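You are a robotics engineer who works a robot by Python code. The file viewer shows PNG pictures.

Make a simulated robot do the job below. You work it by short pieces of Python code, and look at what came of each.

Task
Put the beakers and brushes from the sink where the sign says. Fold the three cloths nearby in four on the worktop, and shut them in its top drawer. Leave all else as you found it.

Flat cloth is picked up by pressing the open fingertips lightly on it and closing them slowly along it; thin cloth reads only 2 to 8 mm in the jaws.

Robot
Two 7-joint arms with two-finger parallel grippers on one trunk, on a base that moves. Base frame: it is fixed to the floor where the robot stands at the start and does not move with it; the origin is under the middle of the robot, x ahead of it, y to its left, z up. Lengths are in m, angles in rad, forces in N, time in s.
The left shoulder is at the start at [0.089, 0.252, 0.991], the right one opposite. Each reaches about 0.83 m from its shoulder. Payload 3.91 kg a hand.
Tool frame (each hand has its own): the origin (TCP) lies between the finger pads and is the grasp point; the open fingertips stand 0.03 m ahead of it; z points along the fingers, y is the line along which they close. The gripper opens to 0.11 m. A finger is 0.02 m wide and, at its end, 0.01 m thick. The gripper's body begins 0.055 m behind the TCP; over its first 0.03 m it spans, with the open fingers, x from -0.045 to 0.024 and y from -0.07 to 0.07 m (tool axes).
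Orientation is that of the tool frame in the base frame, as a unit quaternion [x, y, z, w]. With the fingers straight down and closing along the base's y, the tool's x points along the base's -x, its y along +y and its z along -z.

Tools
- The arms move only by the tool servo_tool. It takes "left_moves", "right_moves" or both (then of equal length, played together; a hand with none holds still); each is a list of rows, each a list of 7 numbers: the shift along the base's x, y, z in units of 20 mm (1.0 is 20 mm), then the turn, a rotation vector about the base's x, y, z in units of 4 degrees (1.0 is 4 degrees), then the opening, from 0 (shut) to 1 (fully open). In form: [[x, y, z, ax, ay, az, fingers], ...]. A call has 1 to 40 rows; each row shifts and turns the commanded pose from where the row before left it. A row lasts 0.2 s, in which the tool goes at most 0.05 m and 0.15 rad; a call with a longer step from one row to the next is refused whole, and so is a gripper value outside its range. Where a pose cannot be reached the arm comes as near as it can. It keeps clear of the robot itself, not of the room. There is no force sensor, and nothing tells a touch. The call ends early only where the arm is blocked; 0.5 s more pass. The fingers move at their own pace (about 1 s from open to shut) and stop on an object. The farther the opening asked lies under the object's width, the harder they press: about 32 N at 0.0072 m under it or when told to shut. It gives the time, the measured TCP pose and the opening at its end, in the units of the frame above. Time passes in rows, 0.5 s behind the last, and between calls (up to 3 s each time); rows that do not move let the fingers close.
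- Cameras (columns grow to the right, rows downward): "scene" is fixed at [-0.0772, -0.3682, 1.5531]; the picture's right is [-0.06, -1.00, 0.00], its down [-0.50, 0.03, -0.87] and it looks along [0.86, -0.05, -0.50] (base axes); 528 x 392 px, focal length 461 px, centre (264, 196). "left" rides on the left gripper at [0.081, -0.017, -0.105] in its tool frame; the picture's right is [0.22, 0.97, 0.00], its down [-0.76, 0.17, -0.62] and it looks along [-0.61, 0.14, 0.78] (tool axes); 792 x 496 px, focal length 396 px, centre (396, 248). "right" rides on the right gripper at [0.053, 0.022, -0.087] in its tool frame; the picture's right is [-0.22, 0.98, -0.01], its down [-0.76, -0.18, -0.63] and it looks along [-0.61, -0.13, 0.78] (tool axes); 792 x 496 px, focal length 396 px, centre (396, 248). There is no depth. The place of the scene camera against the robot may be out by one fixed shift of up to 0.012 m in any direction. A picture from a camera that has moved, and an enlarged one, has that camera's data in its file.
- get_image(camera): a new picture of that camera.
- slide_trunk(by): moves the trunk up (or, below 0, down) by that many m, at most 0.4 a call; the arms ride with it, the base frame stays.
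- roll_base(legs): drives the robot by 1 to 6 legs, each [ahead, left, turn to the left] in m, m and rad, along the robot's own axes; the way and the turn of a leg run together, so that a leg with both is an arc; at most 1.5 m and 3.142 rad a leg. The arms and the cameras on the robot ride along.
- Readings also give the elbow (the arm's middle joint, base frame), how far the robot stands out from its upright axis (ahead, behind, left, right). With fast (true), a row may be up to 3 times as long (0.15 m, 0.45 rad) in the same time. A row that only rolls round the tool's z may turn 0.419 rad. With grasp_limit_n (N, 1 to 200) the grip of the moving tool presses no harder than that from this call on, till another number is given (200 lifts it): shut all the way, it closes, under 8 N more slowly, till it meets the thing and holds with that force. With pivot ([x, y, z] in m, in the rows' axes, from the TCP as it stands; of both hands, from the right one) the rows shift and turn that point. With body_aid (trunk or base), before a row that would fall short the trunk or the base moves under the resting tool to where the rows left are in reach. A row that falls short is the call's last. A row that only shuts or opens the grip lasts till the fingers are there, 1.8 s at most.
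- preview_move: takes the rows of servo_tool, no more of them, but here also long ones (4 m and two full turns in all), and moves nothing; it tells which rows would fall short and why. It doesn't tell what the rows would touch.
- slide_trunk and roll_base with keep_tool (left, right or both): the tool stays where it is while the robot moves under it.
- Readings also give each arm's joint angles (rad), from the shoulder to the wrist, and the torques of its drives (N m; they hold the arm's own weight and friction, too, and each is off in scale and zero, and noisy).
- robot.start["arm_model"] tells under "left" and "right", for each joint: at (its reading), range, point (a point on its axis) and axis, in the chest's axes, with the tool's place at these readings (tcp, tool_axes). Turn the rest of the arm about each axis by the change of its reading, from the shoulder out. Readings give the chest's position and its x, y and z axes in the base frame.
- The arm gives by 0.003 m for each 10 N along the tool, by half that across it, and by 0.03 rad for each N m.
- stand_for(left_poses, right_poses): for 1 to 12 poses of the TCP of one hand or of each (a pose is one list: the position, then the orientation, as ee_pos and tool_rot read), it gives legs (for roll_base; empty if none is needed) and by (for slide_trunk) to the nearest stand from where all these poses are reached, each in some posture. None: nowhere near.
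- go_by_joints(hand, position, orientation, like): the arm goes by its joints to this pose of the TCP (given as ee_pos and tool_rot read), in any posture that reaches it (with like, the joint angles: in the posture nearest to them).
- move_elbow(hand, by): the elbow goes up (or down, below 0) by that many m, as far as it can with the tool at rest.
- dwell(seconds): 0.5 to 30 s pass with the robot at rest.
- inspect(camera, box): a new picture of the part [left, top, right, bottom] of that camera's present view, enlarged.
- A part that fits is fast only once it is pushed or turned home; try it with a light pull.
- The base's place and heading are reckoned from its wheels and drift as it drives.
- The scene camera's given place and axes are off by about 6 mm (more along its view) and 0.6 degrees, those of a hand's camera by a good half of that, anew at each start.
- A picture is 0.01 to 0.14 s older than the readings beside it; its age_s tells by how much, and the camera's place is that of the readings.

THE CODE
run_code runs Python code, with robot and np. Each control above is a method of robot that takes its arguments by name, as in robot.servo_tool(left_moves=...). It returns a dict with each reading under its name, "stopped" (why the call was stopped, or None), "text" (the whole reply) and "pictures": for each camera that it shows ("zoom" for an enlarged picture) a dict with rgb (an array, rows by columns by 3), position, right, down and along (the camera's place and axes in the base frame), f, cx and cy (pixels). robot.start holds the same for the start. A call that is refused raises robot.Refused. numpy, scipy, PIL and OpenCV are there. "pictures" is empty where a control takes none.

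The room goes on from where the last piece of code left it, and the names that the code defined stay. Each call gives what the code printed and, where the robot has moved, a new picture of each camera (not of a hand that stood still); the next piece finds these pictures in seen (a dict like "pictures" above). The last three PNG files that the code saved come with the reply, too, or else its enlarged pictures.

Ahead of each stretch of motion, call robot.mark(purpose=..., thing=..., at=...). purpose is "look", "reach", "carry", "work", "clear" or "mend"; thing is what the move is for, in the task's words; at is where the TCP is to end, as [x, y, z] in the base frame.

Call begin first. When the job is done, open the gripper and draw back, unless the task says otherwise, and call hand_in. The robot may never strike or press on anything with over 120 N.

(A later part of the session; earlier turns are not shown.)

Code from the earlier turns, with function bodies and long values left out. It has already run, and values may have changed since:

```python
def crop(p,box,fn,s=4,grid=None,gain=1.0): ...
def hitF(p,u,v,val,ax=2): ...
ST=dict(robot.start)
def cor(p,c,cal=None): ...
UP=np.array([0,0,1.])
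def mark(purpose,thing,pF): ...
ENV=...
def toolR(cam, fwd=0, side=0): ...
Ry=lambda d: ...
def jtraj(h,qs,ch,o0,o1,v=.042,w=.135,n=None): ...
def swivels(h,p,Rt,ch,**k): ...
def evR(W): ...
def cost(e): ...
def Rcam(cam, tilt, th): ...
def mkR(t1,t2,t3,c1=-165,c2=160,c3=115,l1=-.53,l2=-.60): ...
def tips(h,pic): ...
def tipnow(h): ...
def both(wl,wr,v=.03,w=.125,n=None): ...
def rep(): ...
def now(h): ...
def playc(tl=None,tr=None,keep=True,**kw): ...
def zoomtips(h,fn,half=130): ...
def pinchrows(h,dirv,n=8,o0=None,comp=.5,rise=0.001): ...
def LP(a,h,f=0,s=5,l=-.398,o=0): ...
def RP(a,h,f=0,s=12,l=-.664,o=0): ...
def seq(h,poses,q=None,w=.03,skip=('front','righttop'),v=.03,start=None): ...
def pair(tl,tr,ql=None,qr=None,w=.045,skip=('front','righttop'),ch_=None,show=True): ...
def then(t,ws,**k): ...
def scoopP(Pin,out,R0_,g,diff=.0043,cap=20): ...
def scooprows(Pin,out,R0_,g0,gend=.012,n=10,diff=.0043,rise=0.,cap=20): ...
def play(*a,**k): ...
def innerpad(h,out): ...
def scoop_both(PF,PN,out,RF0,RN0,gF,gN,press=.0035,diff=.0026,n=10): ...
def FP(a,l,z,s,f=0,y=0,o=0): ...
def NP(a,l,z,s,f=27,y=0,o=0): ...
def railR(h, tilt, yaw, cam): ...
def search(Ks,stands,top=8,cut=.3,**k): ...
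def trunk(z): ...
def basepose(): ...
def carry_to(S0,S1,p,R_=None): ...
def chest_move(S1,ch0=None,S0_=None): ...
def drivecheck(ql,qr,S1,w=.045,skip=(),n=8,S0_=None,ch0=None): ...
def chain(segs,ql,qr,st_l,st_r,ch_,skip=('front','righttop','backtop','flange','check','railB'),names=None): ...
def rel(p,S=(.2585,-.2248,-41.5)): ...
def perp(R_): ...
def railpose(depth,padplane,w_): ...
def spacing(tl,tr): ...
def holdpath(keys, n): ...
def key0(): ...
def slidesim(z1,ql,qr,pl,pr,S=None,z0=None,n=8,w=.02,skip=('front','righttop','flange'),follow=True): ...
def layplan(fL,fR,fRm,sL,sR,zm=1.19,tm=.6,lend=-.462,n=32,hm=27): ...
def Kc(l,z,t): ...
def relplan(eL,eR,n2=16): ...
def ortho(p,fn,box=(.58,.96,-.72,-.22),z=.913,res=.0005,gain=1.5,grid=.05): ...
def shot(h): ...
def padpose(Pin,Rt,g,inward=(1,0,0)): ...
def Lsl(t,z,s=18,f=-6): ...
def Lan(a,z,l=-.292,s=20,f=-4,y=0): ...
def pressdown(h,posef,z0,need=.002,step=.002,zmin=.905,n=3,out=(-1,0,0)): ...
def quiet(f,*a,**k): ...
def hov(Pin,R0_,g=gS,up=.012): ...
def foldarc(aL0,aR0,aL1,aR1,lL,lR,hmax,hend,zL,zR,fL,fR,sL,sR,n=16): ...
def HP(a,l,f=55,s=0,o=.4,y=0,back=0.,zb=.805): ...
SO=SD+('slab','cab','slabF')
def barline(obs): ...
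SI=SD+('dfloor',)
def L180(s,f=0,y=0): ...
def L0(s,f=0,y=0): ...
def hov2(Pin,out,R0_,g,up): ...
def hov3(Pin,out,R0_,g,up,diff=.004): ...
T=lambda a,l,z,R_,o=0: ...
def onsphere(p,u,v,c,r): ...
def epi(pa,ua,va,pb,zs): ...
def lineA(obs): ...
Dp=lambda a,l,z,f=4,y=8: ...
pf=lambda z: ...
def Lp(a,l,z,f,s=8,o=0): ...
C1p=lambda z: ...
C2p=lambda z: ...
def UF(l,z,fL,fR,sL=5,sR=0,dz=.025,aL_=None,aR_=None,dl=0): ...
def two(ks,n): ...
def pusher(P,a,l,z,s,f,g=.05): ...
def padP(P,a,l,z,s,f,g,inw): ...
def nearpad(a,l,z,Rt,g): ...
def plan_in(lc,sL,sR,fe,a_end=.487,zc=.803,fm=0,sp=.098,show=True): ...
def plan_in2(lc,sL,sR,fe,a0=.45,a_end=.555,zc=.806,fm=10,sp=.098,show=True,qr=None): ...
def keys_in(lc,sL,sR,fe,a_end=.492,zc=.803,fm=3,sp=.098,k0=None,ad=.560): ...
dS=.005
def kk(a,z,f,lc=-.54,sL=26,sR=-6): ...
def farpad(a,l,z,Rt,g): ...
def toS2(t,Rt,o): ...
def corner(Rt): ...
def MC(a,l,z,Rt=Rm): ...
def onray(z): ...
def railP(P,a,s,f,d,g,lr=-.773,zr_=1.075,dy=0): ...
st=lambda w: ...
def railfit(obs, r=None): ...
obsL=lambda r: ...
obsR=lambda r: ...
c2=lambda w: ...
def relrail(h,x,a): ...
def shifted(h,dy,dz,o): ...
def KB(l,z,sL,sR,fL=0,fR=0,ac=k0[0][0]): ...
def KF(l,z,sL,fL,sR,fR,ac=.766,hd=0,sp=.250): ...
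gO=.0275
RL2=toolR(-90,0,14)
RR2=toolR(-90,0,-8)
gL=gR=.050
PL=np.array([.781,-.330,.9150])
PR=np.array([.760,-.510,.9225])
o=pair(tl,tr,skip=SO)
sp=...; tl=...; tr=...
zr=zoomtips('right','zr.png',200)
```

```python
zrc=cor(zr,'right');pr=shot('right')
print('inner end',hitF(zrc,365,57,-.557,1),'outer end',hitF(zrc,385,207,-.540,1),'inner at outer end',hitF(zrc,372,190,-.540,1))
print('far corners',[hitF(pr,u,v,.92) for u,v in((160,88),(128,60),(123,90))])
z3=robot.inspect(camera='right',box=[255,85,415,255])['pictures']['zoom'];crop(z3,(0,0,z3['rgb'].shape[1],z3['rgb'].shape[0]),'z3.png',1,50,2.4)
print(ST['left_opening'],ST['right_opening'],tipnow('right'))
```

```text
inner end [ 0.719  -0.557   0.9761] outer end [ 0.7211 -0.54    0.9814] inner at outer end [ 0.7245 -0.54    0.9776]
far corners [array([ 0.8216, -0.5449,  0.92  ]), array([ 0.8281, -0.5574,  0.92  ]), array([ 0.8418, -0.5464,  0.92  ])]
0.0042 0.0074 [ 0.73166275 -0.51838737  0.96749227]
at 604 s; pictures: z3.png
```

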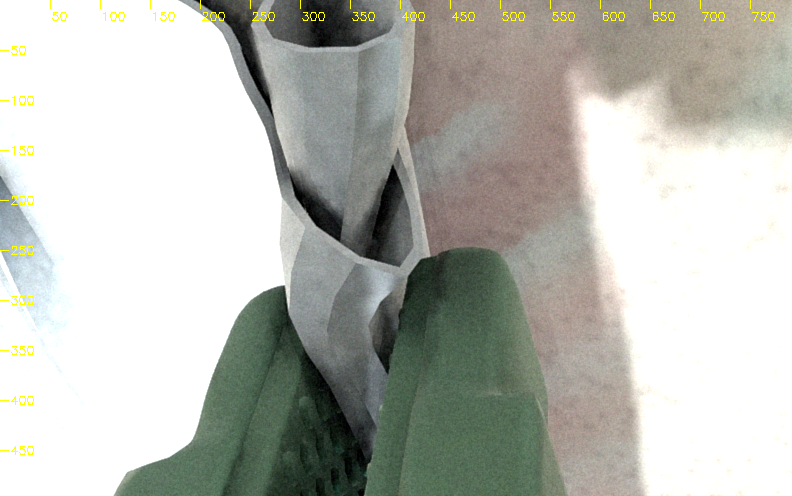

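```python
def kb(a,z,f,lc=-.542,sL=10,sR=2,hd=90): return (np.array([a,lc,z]),hd,sp,toolR(-90,f,sL),toolR(-90,f,sR))
ks=[key0(),kb(.66,1.018,11,-.475,13,-3,86),kb(.565,.995,9,-.532,11,1,89),kb(.560,.942,8)]
tl,tr=holdpath(ks,14);o=pair(tl,tr,skip=SI)
ks2=[ks[-1],kb(.557,.922,7),kb(.532,.893,4),kb(.495,.853,-1),kb(.460,.822,-7)]
tl2,tr2=holdpath(ks2,11);o2=pair(tl2,tr2,o['left']['q'],o['right']['q'],skip=SI)
if o['right']['d']>.012 and o['left']['d']>.008:
    mark('carry','blue cloth',tl2[-1][0])
    r=playc(tl,tr);rep()
    pr=shot('right');ortho(pr,'r.png',box=(.36,.68,-.74,-.38),z=.80,res=.0005,gain=1.8)
```

```text
left 14 [1.43, 0.11, -1.55, 1.78, -2.09, 1.57, 0.66] 0.037 ('slab', 'hand', 13) b 0.145 mg 0.35 err 0.000 q4 1.78-1.99
right 14 [1.65, 0.78, -1.72, 1.78, 1.37, -1.27, -1.13] 0.032 ('shelf', 'hand', 13) b 0.173 mg 0.66 err 0.000 q4 1.34-1.82
 apart 0.057 at row 13
left 11 [1.17, 0.03, -1.64, 1.63, -2.16, 1.32, 0.67] 0.019 ('slab', 'hand', 1) b 0.116 mg 0.44 err 0.000 q4 1.63-1.76
right 11 [1.48, 0.8, -1.87, 1.75, 1.3, -1.26, -1.14] 0.007 ('railR', 'fore', 10) b 0.230 mg 0.70 err 0.000 q4 1.75-1.77
 apart 0.057 at row 0
t 606.7 stopped None
left F [ 0.5556 -0.4467  0.9716] z [ 0.14 -0.18 -0.97] y [-0.99  0.   -0.14] open 0.004 q [1.43, 0.11, -1.54, 1.78, -2.1, 1.57, 0.66] elb [ 0.7  -0.16  1.15]
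right F [ 0.5557 -0.6322  0.9723] z [ 0.14 -0.03 -0.99] y [-0.99 -0.   -0.14] open 0.0075 q [1.64, 0.78, -1.71, 1.77, 1.36, -1.27, -1.13] elb [ 0.24 -0.72  1.22]
base F [ 0.2818 -0.1854] -34.3 chest [ 0.275  -0.18    1.2545] tilt 9.7 out [0.53, 0.28, 0.32, 0.54] [-0.503, 0.011]
 miss left [-0.2 -0.6  0.3] 0.34
 miss right [-0.1 -0.6  0.6] 0.2
 tip left [ 0.5599 -0.452   0.9424] tq [16.4, -1.6, 7.4, 3.4, -0.1, -0.3, -0.3]
 tip right [ 0.56   -0.6332  0.9426] tq [15.6, -0.4, 8.5, 1.3, -0.2, 0.2, -0.0]
at 607 s; pictures: scene, right, left, r.png
```

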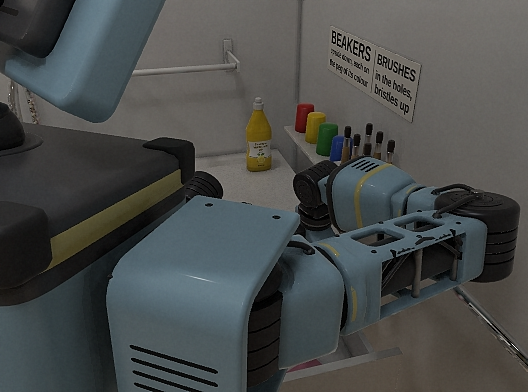

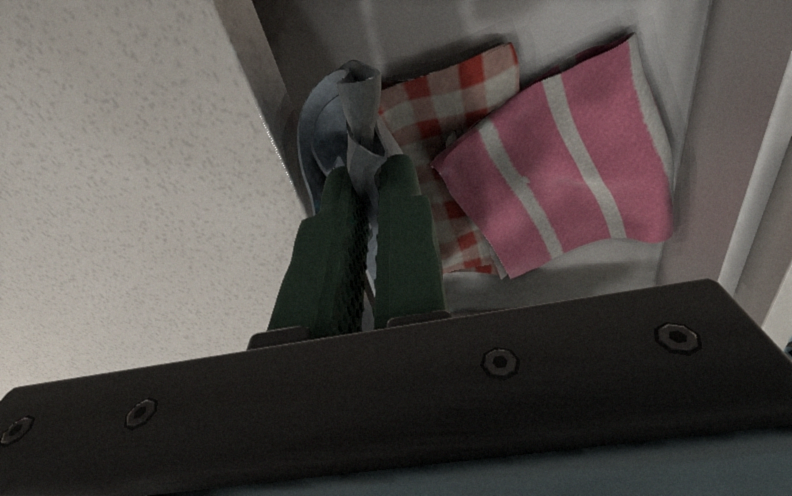

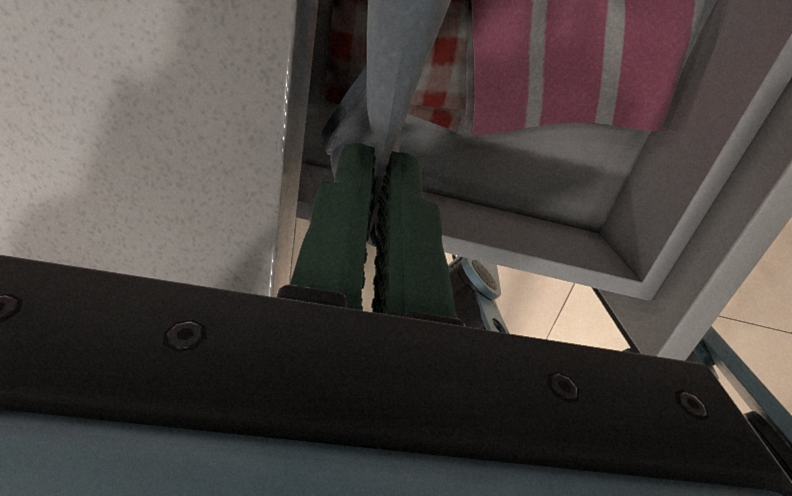

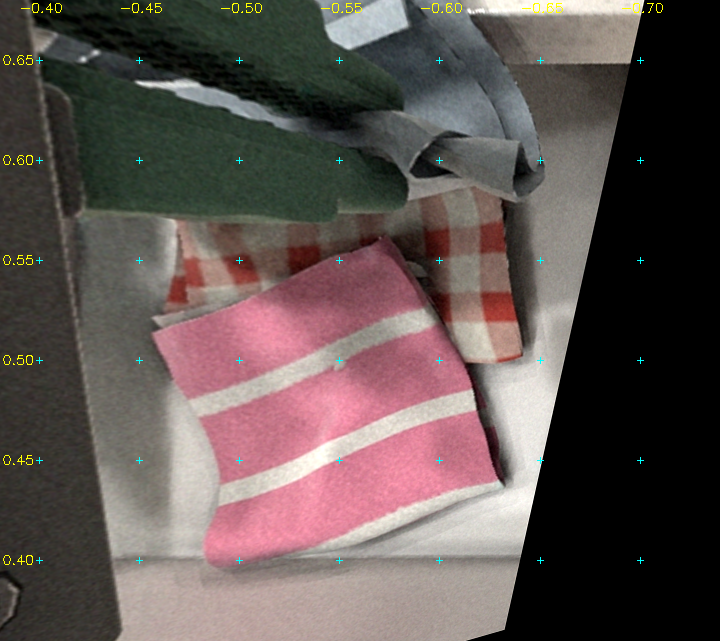

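```python
ENV['railR']=('c',[(-.1,-.778,1.073),(.535,-.778,1.073),.011])
ks2=[key0(),kb(.560,.918,7),kb(.538,.888,4),kb(.503,.850,-1),kb(.468,.820,-7)]
tl2,tr2=holdpath(ks2,11)
tl2=[(p-UP*.003*(i+1)/11,R_,o_) for i,(p,R_,o_) in enumerate(tl2)];tr2=[(p+UP*.003*(i+1)/11,R_,o_) for i,(p,R_,o_) in enumerate(tr2)]
o=pair(tl2,tr2,skip=SI)
if o['right']['d']>.012 and o['left']['d']>.008:
    r=playc(tl2,tr2);rep()
    pr=shot('right');ortho(pr,'r.png',box=(.38,.66,-.72,-.42),z=.803,res=.0004,gain=2)
    pl=shot('left');ortho(pl,'l.png',box=(.38,.66,-.60,-.38),z=.797,res=.0004,gain=2)
```

```text
left 11 [1.15, 0.05, -1.63, 1.61, -2.17, 1.31, 0.64] 0.013 ('slab', 'hand', 1) b 0.115 mg 0.45 err 0.000 q4 1.61-1.76
right 11 [1.47, 0.78, -1.85, 1.72, 1.31, -1.27, -1.15] 0.015 ('slab', 'hand', 1) b 0.228 mg 0.71 err 0.000 q4 1.72-1.75
 apart 0.055 at row 10
t 611.8 stopped None
left F [ 0.4711 -0.4457  0.8466] z [-0.12 -0.18 -0.98] y [-0.99  0.01  0.12] open 0.0035 q [1.16, 0.05, -1.63, 1.62, -2.17, 1.31, 0.64] elb [ 0.65 -0.15  1.06]
right F [ 0.4714 -0.6313  0.8525] z [-0.12 -0.03 -0.99] y [-0.99 -0.    0.12] open 0.0075 q [1.49, 0.78, -1.88, 1.73, 1.32, -1.26, -1.14] elb [ 0.23 -0.71  1.18]
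base F [ 0.2818 -0.1854] -34.3 chest [ 0.2752 -0.1801  1.2541] tilt 9.8 out [0.48, 0.28, 0.31, 0.54] [-0.503, 0.011]
 miss left [-0.5  0.4  0.3] 0.38
 miss right [-0.2  0.3 -0.3] 0.14
 tip left [ 0.4675 -0.451   0.8173] tq [14.5, -3.8, 6.5, 4.8, 0.2, -0.4, -0.3]
 tip right [ 0.4678 -0.6323  0.8227] tq [15.0, 1.8, 7.7, 2.3, 0.0, -0.2, -0.1]
at 612 s; pictures: scene, right, left, r.png, l.png
```

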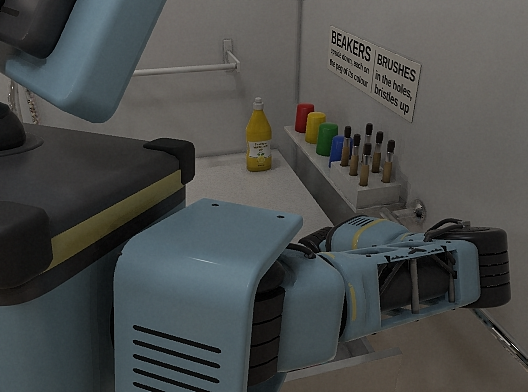

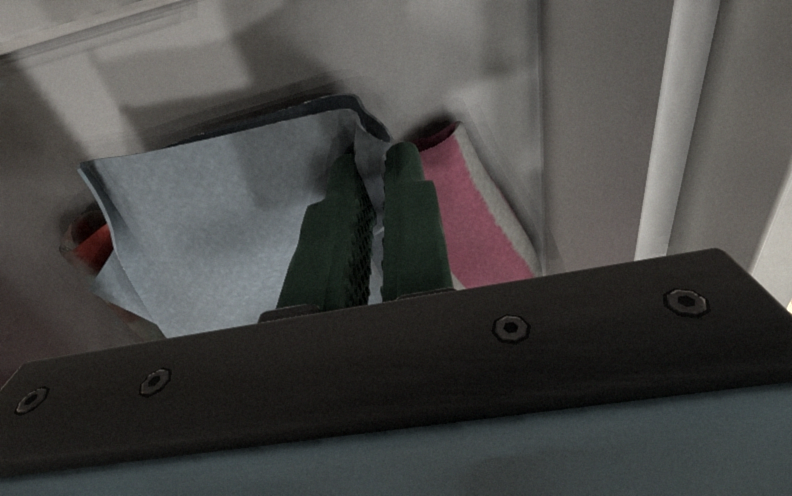

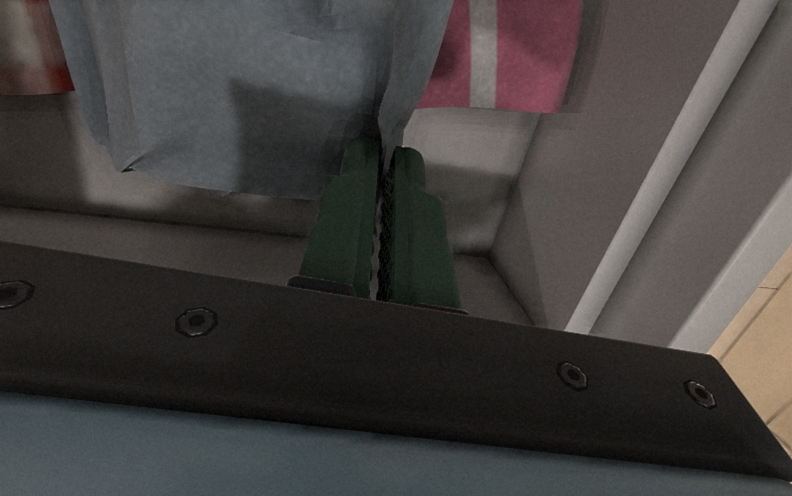

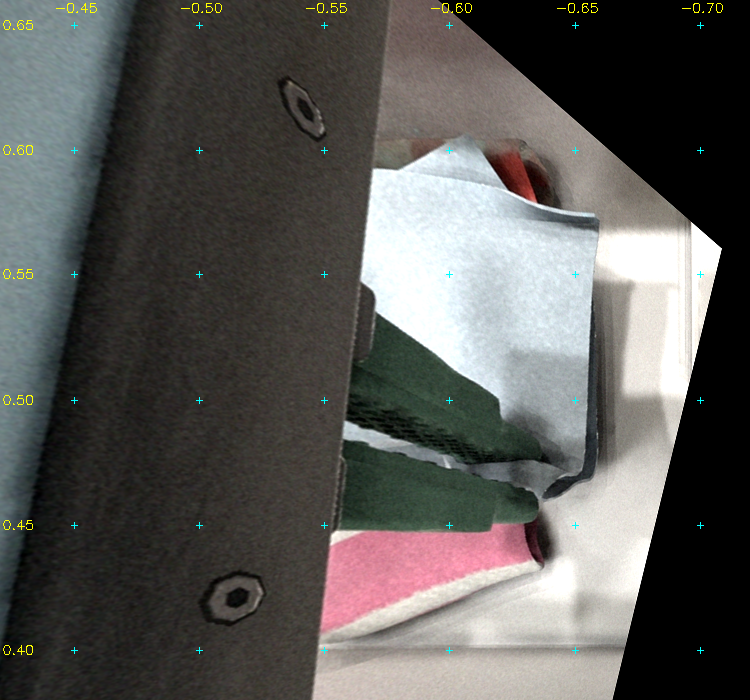

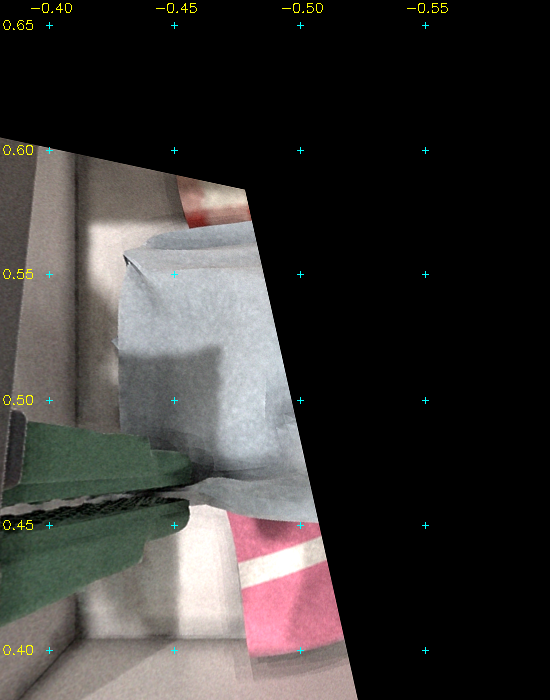

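```python
z3=robot.inspect(camera='right',box=[230,70,440,202])['pictures']['zoom'];crop(z3,(0,0,z3['rgb'].shape[1],z3['rgb'].shape[0]),'z3.png',1,50,2.8)
z4=robot.inspect(camera='right',box=[40,90,440,340])['pictures']['zoom'];crop(z4,(0,0,z4['rgb'].shape[1],z4['rgb'].shape[0]),'z4.png',1,50,2.3)
z5=robot.inspect(camera='left',box=[30,0,470,276])['pictures']['zoom'];crop(z5,(0,0,z5['rgb'].shape[1],z5['rgb'].shape[0]),'z5.png',1,50,2.6)
```

```text
at 612 s; pictures: z3.png, z4.png, z5.png
```

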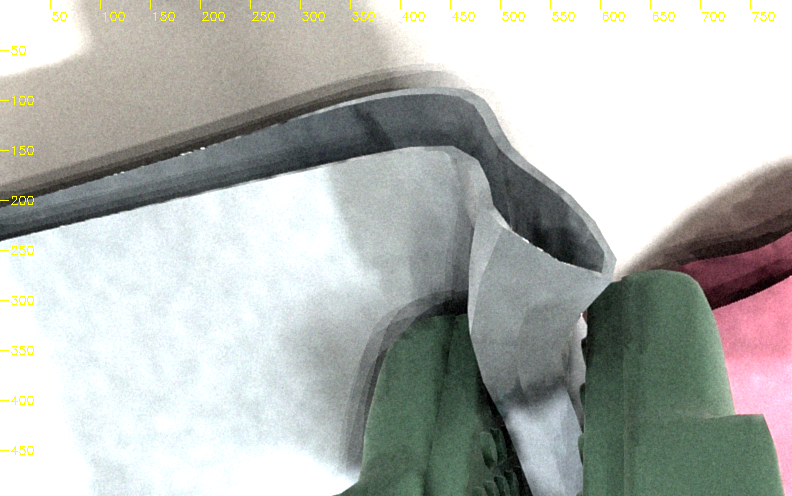

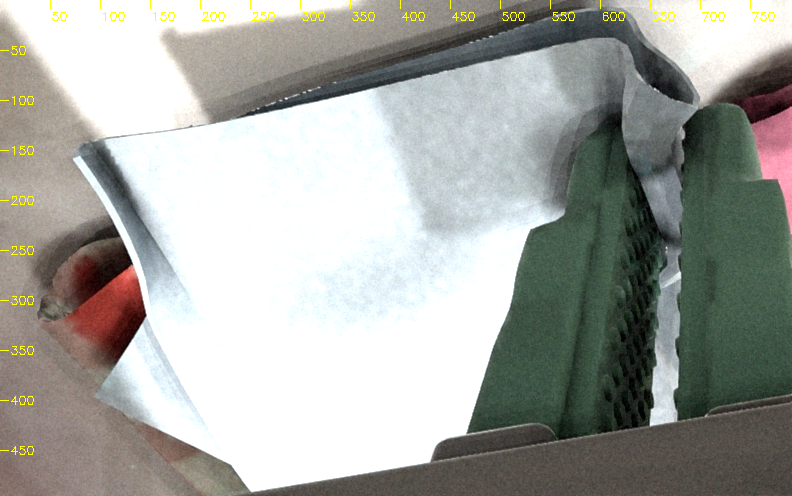

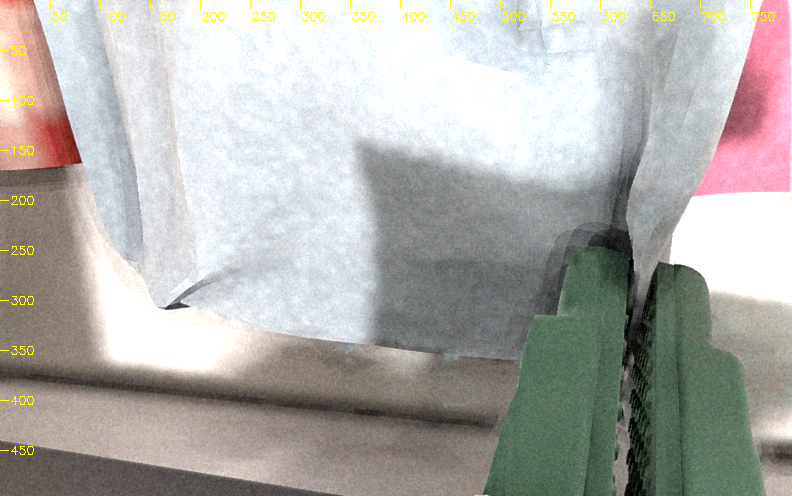

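```python
ks=[key0(),kb(.503,.855,-1),kb(.535,.905,4),kb(.545,.975,8,-.53),kb(.59,1.035,10,-.495,12,-1),kb(.68,1.025,12,-.455,14,-4),kb(.755,.965,15,-.438,14,-6),kb(.785,.934,17,-.436,14,-6)]
tl,tr=holdpath(ks,24);o=pair(tl,tr,skip=SI)
if o['right']['d']>.008 and o['left']['d']>.005:
    mark('mend','blue cloth',tl[-1][0])
    r=playc(tl,tr);rep()
    pr=shot('right');ortho(pr,'r.png',box=(.52,.86,-.60,-.28),z=.92,res=.0005,gain=1.7)
    pl=shot('left');ortho(pl,'l.png',box=(.60,.86,-.50,-.26),z=.915,res=.0004,gain=1.7)
```

```text
left 24 [1.4, 0.65, -1.48, 1.83, -2.2, 1.35, 0.21] 0.013 ('slab', 'hand', 23) b 0.119 mg 0.29 err 0.000 q4 1.63-2.05
right 24 [1.57, 0.1, -1.61, 0.92, 1.51, -1.11, -1.37] 0.014 ('slab', 'hand', 23) b 0.149 mg 0.51 err 0.000 q4 0.92-1.88
 apart 0.057 at row 4
t 617.1 stopped None
left F [ 0.7766 -0.3375  0.9624] z [ 0.29 -0.24 -0.93] y [-0.96  0.   -0.29] open 0.0035 q [1.41, 0.65, -1.48, 1.84, -2.2, 1.35, 0.21] elb [0.76 0.01 1.16]
right F [ 0.7762 -0.5302  0.9627] z [ 0.29  0.1  -0.95] y [-0.96  0.   -0.29] open 0.0074 q [1.56, 0.1, -1.59, 0.92, 1.49, -1.12, -1.37] elb [ 0.42 -0.59  1.19]
base F [ 0.2818 -0.1854] -34.3 chest [ 0.2754 -0.1801  1.2541] tilt 9.8 out [0.66, 0.28, 0.5, 0.33] [-0.503, 0.011]
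 miss left [0.1 0.5 0.6] 0.29
 miss right [-0.1 -0.4  0.2] 0.13
 tip left [ 0.7852 -0.3448  0.9346] tq [16.7, 1.1, 7.2, 2.5, -0.3, -0.4, -0.2]
 tip right [ 0.7849 -0.5271  0.9342] tq [20.9, -1.2, 6.7, 1.3, -0.2, 0.4, 0.0]
at 617 s; pictures: scene, right, left, r.png, l.png
```

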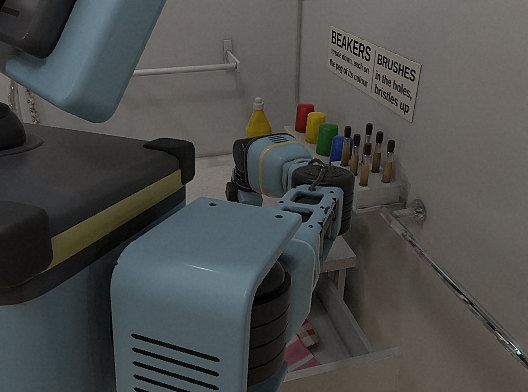

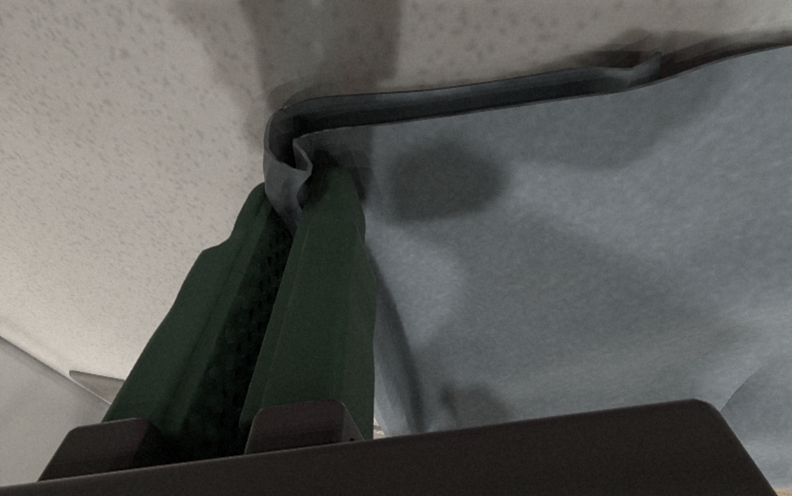

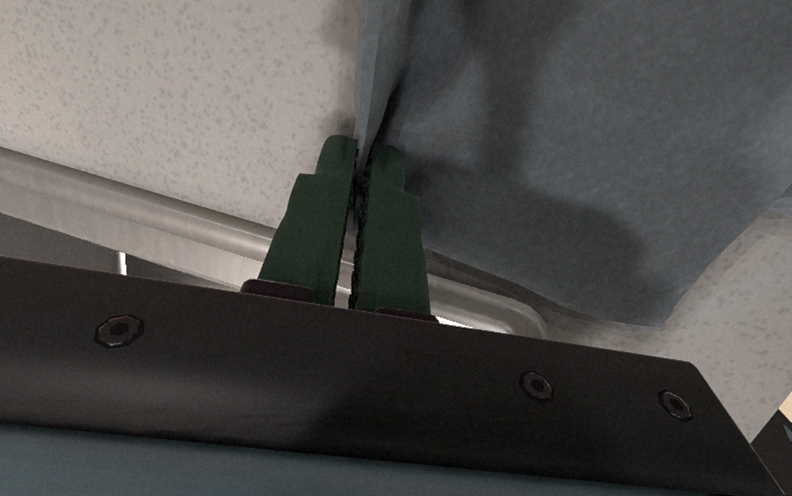

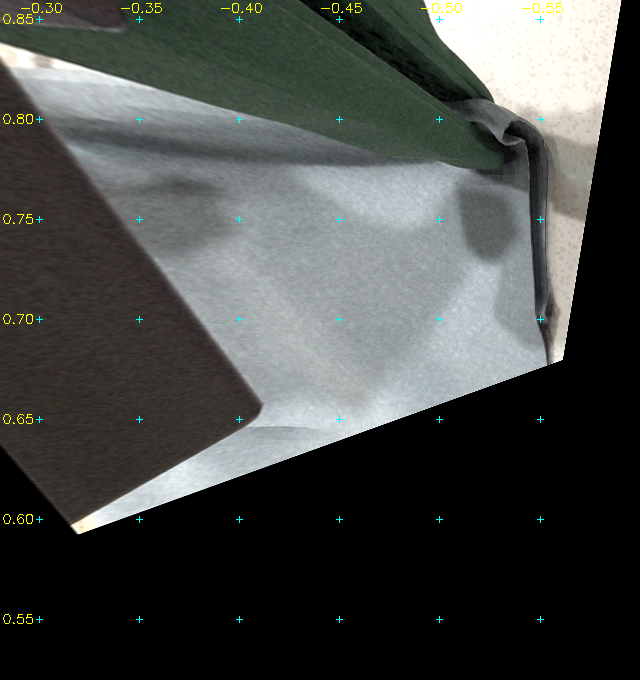

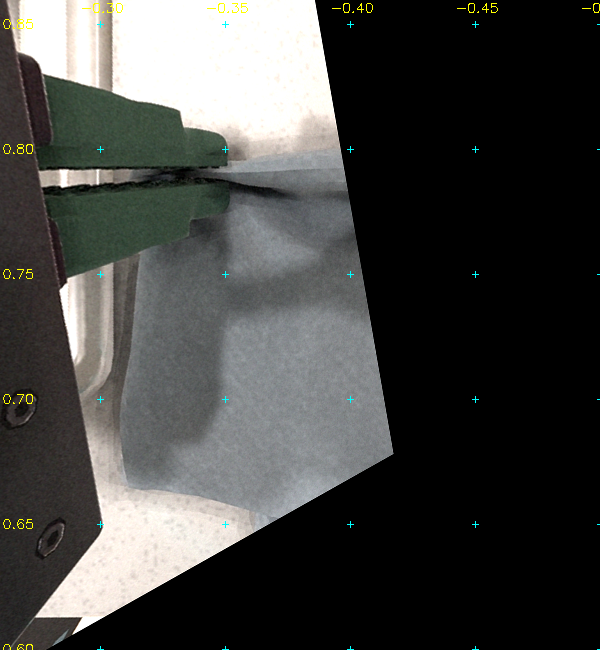

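```python
tl,tr=both([nearpad(.785,-.345,.933,toolR(-90,16,14),.03)],[nearpad(.783,-.527,.934,toolR(-90,17,-6),.035)],n=3)
tl+=then(tl,[nearpad(.805,-.345,.936,toolR(-90,16,14),.03),nearpad(.805,-.34,.965,toolR(-90,15,14),.03),T(.75,-.33,1.0,toolR(-45,8,10),.34),FP(.685,-.325,.975,6,4,0,.04/.11)],n=16)
tr+=then(tr,[nearpad(.803,-.527,.937,toolR(-90,20,-6),.035),nearpad(.80,-.527,.968,toolR(-90,20,-6),.035),T(.71,-.53,1.01,toolR(-130,18,-6),.36),NP(.62,-.52,1.02,-6,16,0,.04/.11)],n=16)
o=pair(tl,tr,skip=SO)
if min(o['right']['d'],o['left']['d'])>.015 and o['dd']>.02:
    r=playc(tl,tr);rep()
    pr=shot('right');ortho(pr,'r.png',box=(.56,.86,-.60,-.28),z=.92,res=.0005,gain=1.6)
    pl=shot('left');ortho(pl,'l.png',box=(.58,.78,-.46,-.24),z=.917,res=.0003,gain=1.7,grid=.025);zl=zoomtips('left','zl.png',170)
```

```text
left 19 [1.32, 0.57, -1.26, 1.98, -1.97, 1.7, 1.91] 0.099 ('tap1', 'fore', 4) b 0.175 mg 0.31 err 0.000 q4 1.73-1.98
right 19 [1.67, 0.61, -1.54, 1.85, 1.42, -1.29, 0.66] 0.055 ('wallR', 'elbow', 18) b 0.140 mg 0.39 err 0.000 q4 0.71-1.85
 apart 0.084 at row 3
t 621.4 stopped None
left F [ 0.6828 -0.3215  1.005 ] z [ 0.07 -0.11 -0.99] y [-0.   -0.99  0.11] open 0.0395 q [1.34, 0.58, -1.28, 1.99, -1.96, 1.68, 1.92] elb [ 0.75 -0.01  1.14]
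right F [ 0.6116 -0.5239  1.0484] z [ 0.27  0.11 -0.96] y [-0.    0.99  0.11] open 0.0397 q [1.7, 0.62, -1.57, 1.84, 1.44, -1.26, 0.66] elb [ 0.29 -0.7   1.24]
base F [ 0.2818 -0.1854] -34.3 chest [ 0.2754 -0.1806  1.2539] tilt 9.9 out [0.51, 0.28, 0.48, 0.49] [-0.503, 0.011]
 miss left [-0.1  0.3  0.2] 0.3
 miss right [-0.1 -0.9 -0.3] 0.32
 tip left [ 0.6849 -0.3248  0.9753] tq [16.9, 0.9, 6.6, 1.8, 0.0, -0.4, -0.4]
 tip right [ 0.6198 -0.5207  1.0197] tq [16.2, -0.3, 9.2, 1.0, -0.1, 0.4, -0.1]
at 621 s; pictures: scene, right, left, r.png, l.png, zl.png
```

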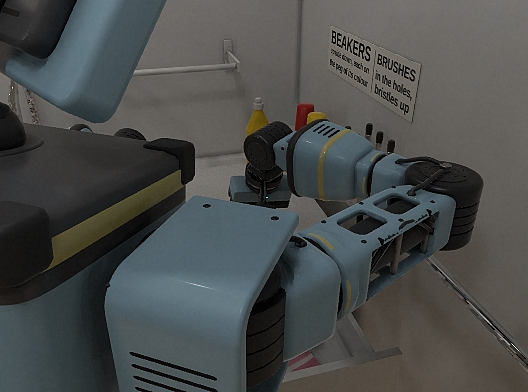

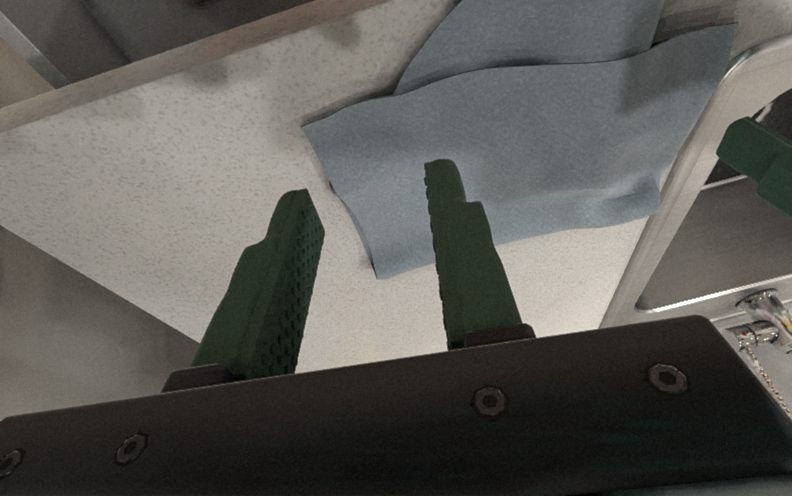

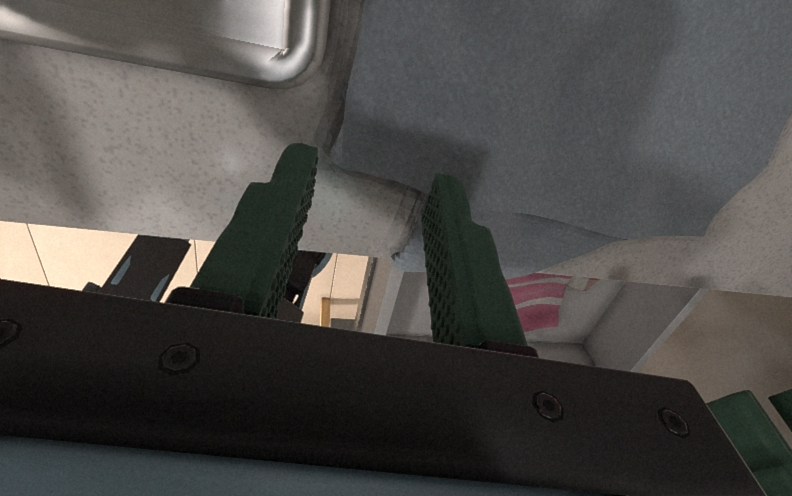

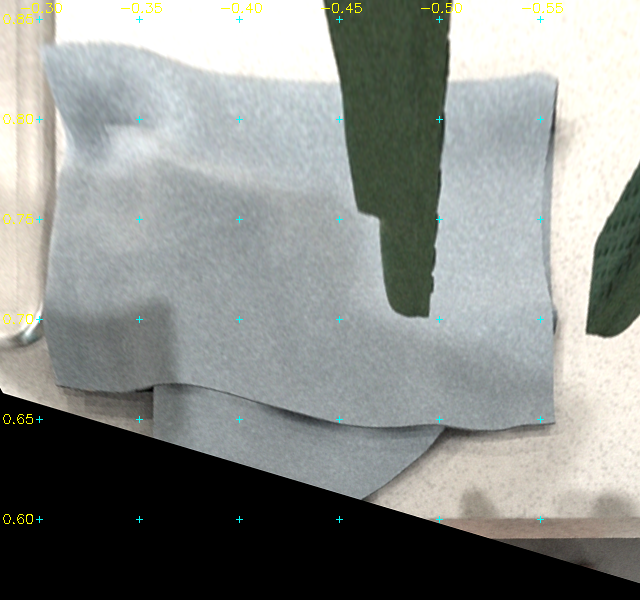

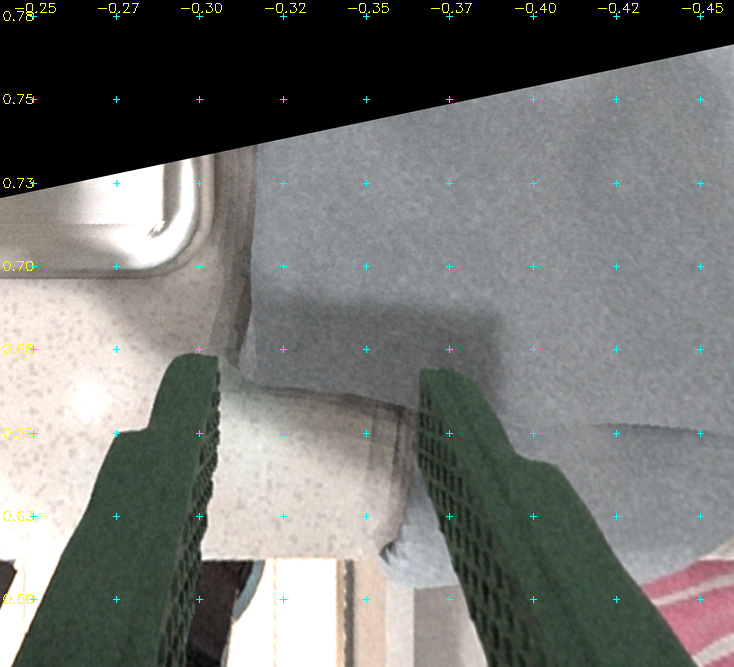

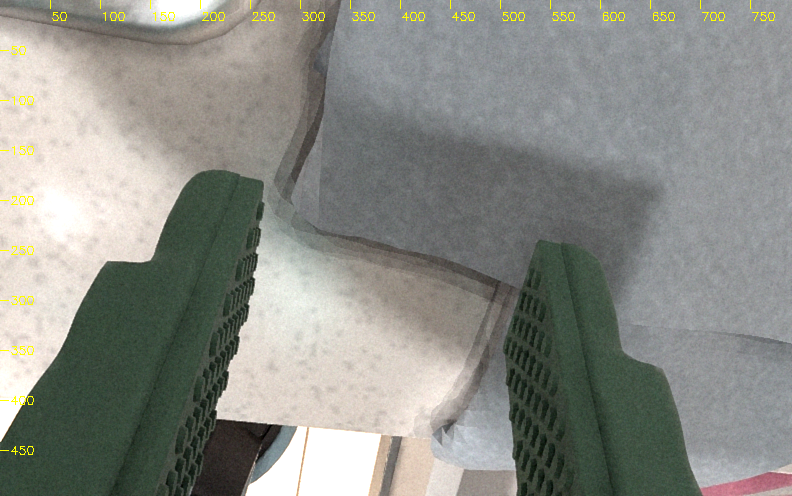

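```python
RLf=FP(0,0,0,0,4)[1];PLc=np.array([.679,-.335,.9103]);gc=.034;outL=(0,1,0)
tl=then([now('left')],[hov3(PLc,outL,RLf,gc,.015,.0026),hov3(PLc,outL,RLf,gc,-.0015,.0026)],n=5)
o=pair(tl,None,skip=SO)
mark('reach','blue cloth fold end',tl[-1][0])
r=playc(tl,None);rep();zl=zoomtips('left','zl.png',140)
```

```text
left 5 [1.25, 0.57, -1.37, 1.94, -2.07, 1.6, 1.9] 0.075 ('dL', 'hand', 4) b 0.175 mg 0.33 err 0.000 q4 1.94-1.98
right 5 [1.7, 0.61, -1.57, 1.85, 1.44, -1.27, 0.67] 0.054 ('wallR', 'elbow', 0) b 0.201 mg 0.67 err 0.000 q4 1.85-1.85
 apart 0.112 at row 0
t 622.6 stopped None
left F [ 0.6772 -0.3161  0.94  ] z [ 0.08 -0.06 -0.99] y [-0.   -1.    0.06] open 0.0346 q [1.25, 0.56, -1.36, 1.94, -2.07, 1.62, 1.9] elb [ 0.74 -0.01  1.12]
right F [ 0.6116 -0.5235  1.0489] z [ 0.27  0.11 -0.96] y [-0.    0.99  0.11] open 0.0397 q [1.7, 0.62, -1.57, 1.84, 1.44, -1.26, 0.66] elb [ 0.29 -0.7   1.24]
base F [ 0.2818 -0.1854] -34.3 chest [ 0.275  -0.1801  1.254 ] tilt 9.8 out [0.51, 0.28, 0.47, 0.49] [-0.503, 0.011]
 miss left [ 0.3 -0.2  2.5] 0.56
 tip left [ 0.6795 -0.3181  0.9102] tq [13.4, -0.0, 4.9, 2.6, 0.2, -0.5, -0.3]
 tip right [ 0.6198 -0.5203  1.0202] tq [15.8, -0.8, 8.7, 1.1, -0.1, 0.4, -0.1]
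at 623 s; pictures: scene, left, zl.png
```

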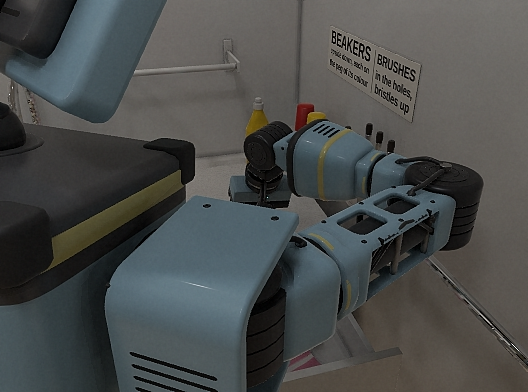

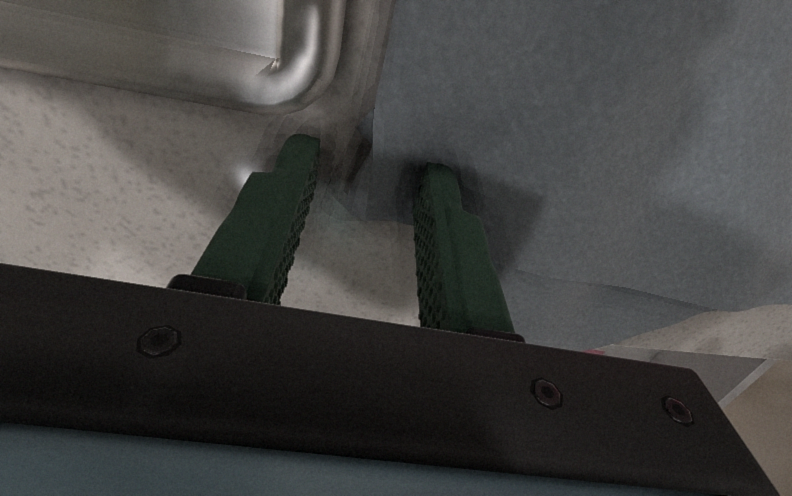

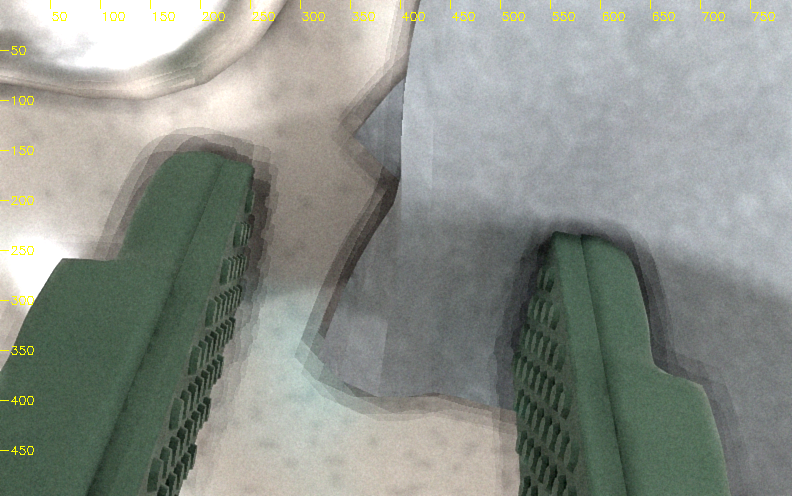

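```python
RLf=FP(0,0,0,0,14)[1];PLc=np.array([.678,-.335,.9126])
tl=then([now('left')],[hov3(PLc,outL,RLf,gc,-.002,.0026)],n=2)+scooprows(PLc-UP*.0024,outL,RLf,gc,gend=.008,n=8,diff=.0026,rise=.0005)
mark('work','blue cloth fold end',tl[-1][0])
r=playc(tl,None);rep()
if ST['left_opening']>.0012:
    tl=then([now('left')],[FP(.683,-.332,.935,12,14),FP(.705,-.332,.975,10,14)],n=4)
    r=playc(tl,None);rep()
zl=zoomtips('left','zl.png',170);pr=shot('right');crop(pr,(396,0,792,250),'r1.png',2,50,1.7)
```

```text
t 625.3 stopped None
left F [ 0.6701 -0.3243  0.9403] z [ 0.24 -0.2  -0.95] y [-0.01 -0.98  0.21] open 0.0024 q [1.22, 0.58, -1.41, 2.06, -2.33, 1.57, 2.03] elb [0.74 0.   1.11]
right F [ 0.6114 -0.5233  1.0485] z [ 0.27  0.11 -0.96] y [-0.    0.99  0.11] open 0.0397 q [1.7, 0.62, -1.57, 1.84, 1.44, -1.26, 0.66] elb [ 0.29 -0.7   1.24]
base F [ 0.2818 -0.1854] -34.3 chest [ 0.2752 -0.1796  1.2538] tilt 9.8 out [0.51, 0.28, 0.47, 0.48] [-0.503, 0.011]
 miss left [-0.6  0.5  2. ] 0.56
 tip left [ 0.6773 -0.3304  0.9118] tq [13.7, -0.6, 5.4, 2.3, -0.4, -1.1, -0.2]
 tip right [ 0.6197 -0.5201  1.0198] tq [15.9, -0.5, 9.0, 1.3, -0.2, 0.3, -0.0]
t 627.1 stopped None
left F [ 0.6978 -0.3271  1.004 ] z [ 0.24 -0.17 -0.95] y [-0.01 -0.98  0.18] open 0.0024 q [1.35, 0.59, -1.33, 2.04, -2.15, 1.66, 1.97] elb [ 0.75 -0.    1.14]
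right F [ 0.6117 -0.5237  1.0488] z [ 0.27  0.11 -0.96] y [-0.    0.99  0.11] open 0.0397 q [1.7, 0.62, -1.57, 1.84, 1.44, -1.27, 0.66] elb [ 0.29 -0.7   1.24]
base F [ 0.2818 -0.1854] -34.3 chest [ 0.2755 -0.1803  1.2537] tilt 9.9 out [0.51, 0.28, 0.48, 0.49] [-0.503, 0.011]
 miss left [ 0.1 -0.1  0.3] 0.37
 tip left [ 0.7051 -0.3322  0.9754] tq [15.8, 0.2, 6.7, 2.2, -0.3, -0.3, -0.4]
 tip right [ 0.62   -0.5205  1.0201] tq [16.1, -0.0, 9.0, 1.1, -0.2, 0.3, 0.0]
at 627 s; pictures: scene, left, zl.png, r1.png
```

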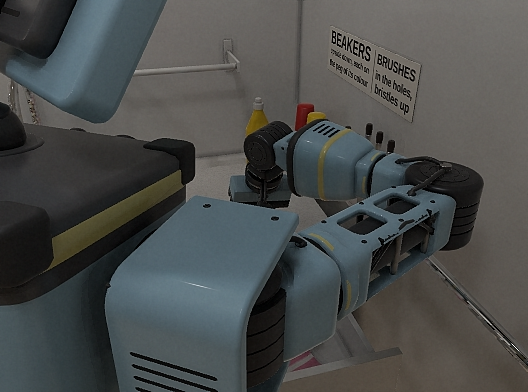

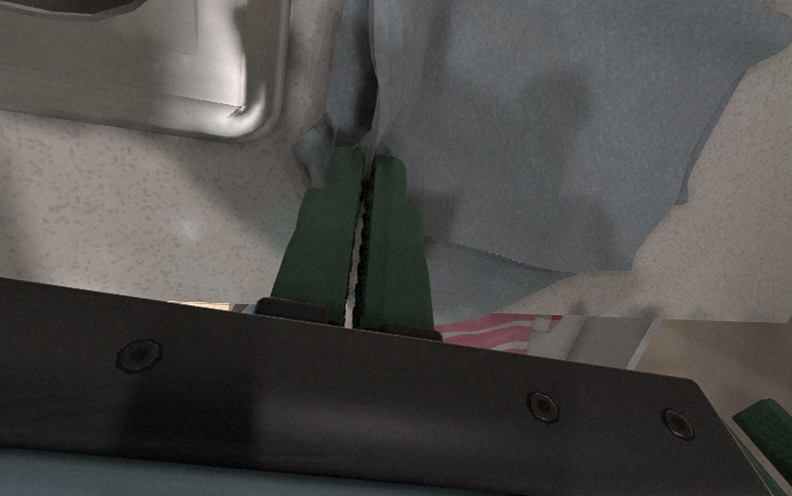

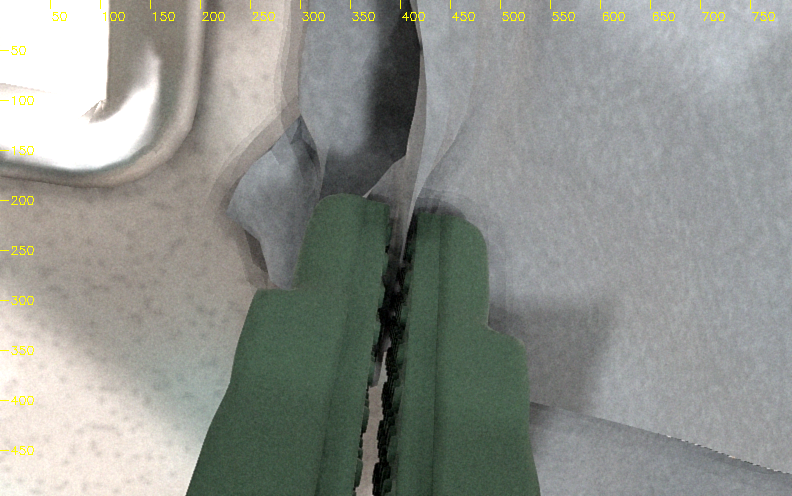

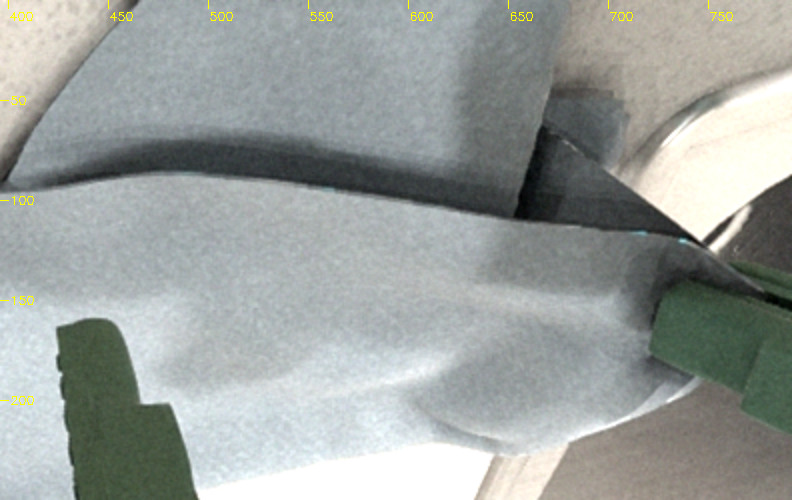

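```python
tl,tr=both([FP(.76,-.33,1.025,12,14),FP(.84,-.33,1.04,14,15),FP(.905,-.33,1.015,16,17)],[NP(.625,-.49,1.02,-5,17,0,.04/.11),NP(.655,-.40,1.005,-3,19,0,.04/.11),NP(.685,-.335,.975,0,20,0,.04/.11)],n=12)
o=pair(tl,tr,skip=SO)
if min(o['right']['d'],o['left']['d'])>.015 and o['dd']>.02:
    mark('mend','blue cloth',tl[-1][0])
    r=playc(tl,tr);rep()
    pr=shot('right');ortho(pr,'r.png',box=(.62,.84,-.44,-.26),z=.921,res=.0003,gain=1.7,grid=.025);zr=zoomtips('right','zr.png',170)
```

```text
left 12 [1.44, 0.68, -1.21, 1.55, -2.06, 1.4, 1.44] 0.073 ('tap1', 'fore', 11) b 0.166 mg 0.34 err 0.000 q4 1.55-2.04
right 12 [1.65, 0.07, -1.68, 1.69, 1.15, -1.3, 1.09] 0.057 ('wallR', 'elbow', 0) b 0.146 mg 0.47 err 0.000 q4 1.69-1.89
 apart 0.087 at row 2
t 630.0 stopped None
left F [ 0.8964 -0.3222  1.0427] z [ 0.29 -0.26 -0.92] y [-0.   -0.96  0.27] open 0.0024 q [1.43, 0.68, -1.2, 1.54, -2.07, 1.41, 1.43] elb [0.76 0.02 1.18]
right F [ 0.6749 -0.3352  1.0036] z [ 0.34  0.   -0.94] y [0. 1. 0.] open 0.0397 q [1.65, 0.07, -1.68, 1.69, 1.16, -1.3, 1.09] elb [ 0.43 -0.58  1.22]
base F [ 0.2818 -0.1855] -34.3 chest [ 0.2753 -0.1803  1.2539] tilt 9.8 out [0.61, 0.28, 0.52, 0.32] [-0.503, 0.011]
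 miss left [ 0.1 -0.1  0.1] 0.33
 miss right [ 0.2 -0.2  0.4] 0.2
 tip left [ 0.9051 -0.3301  1.0151] tq [19.1, 1.7, 6.9, 2.3, -0.2, -0.6, -0.2]
 tip right [ 0.6851 -0.3351  0.9754] tq [15.7, -0.4, 9.0, 1.8, -0.4, 0.3, -0.0]
at 630 s; pictures: scene, right, left, r.png, zr.png
```

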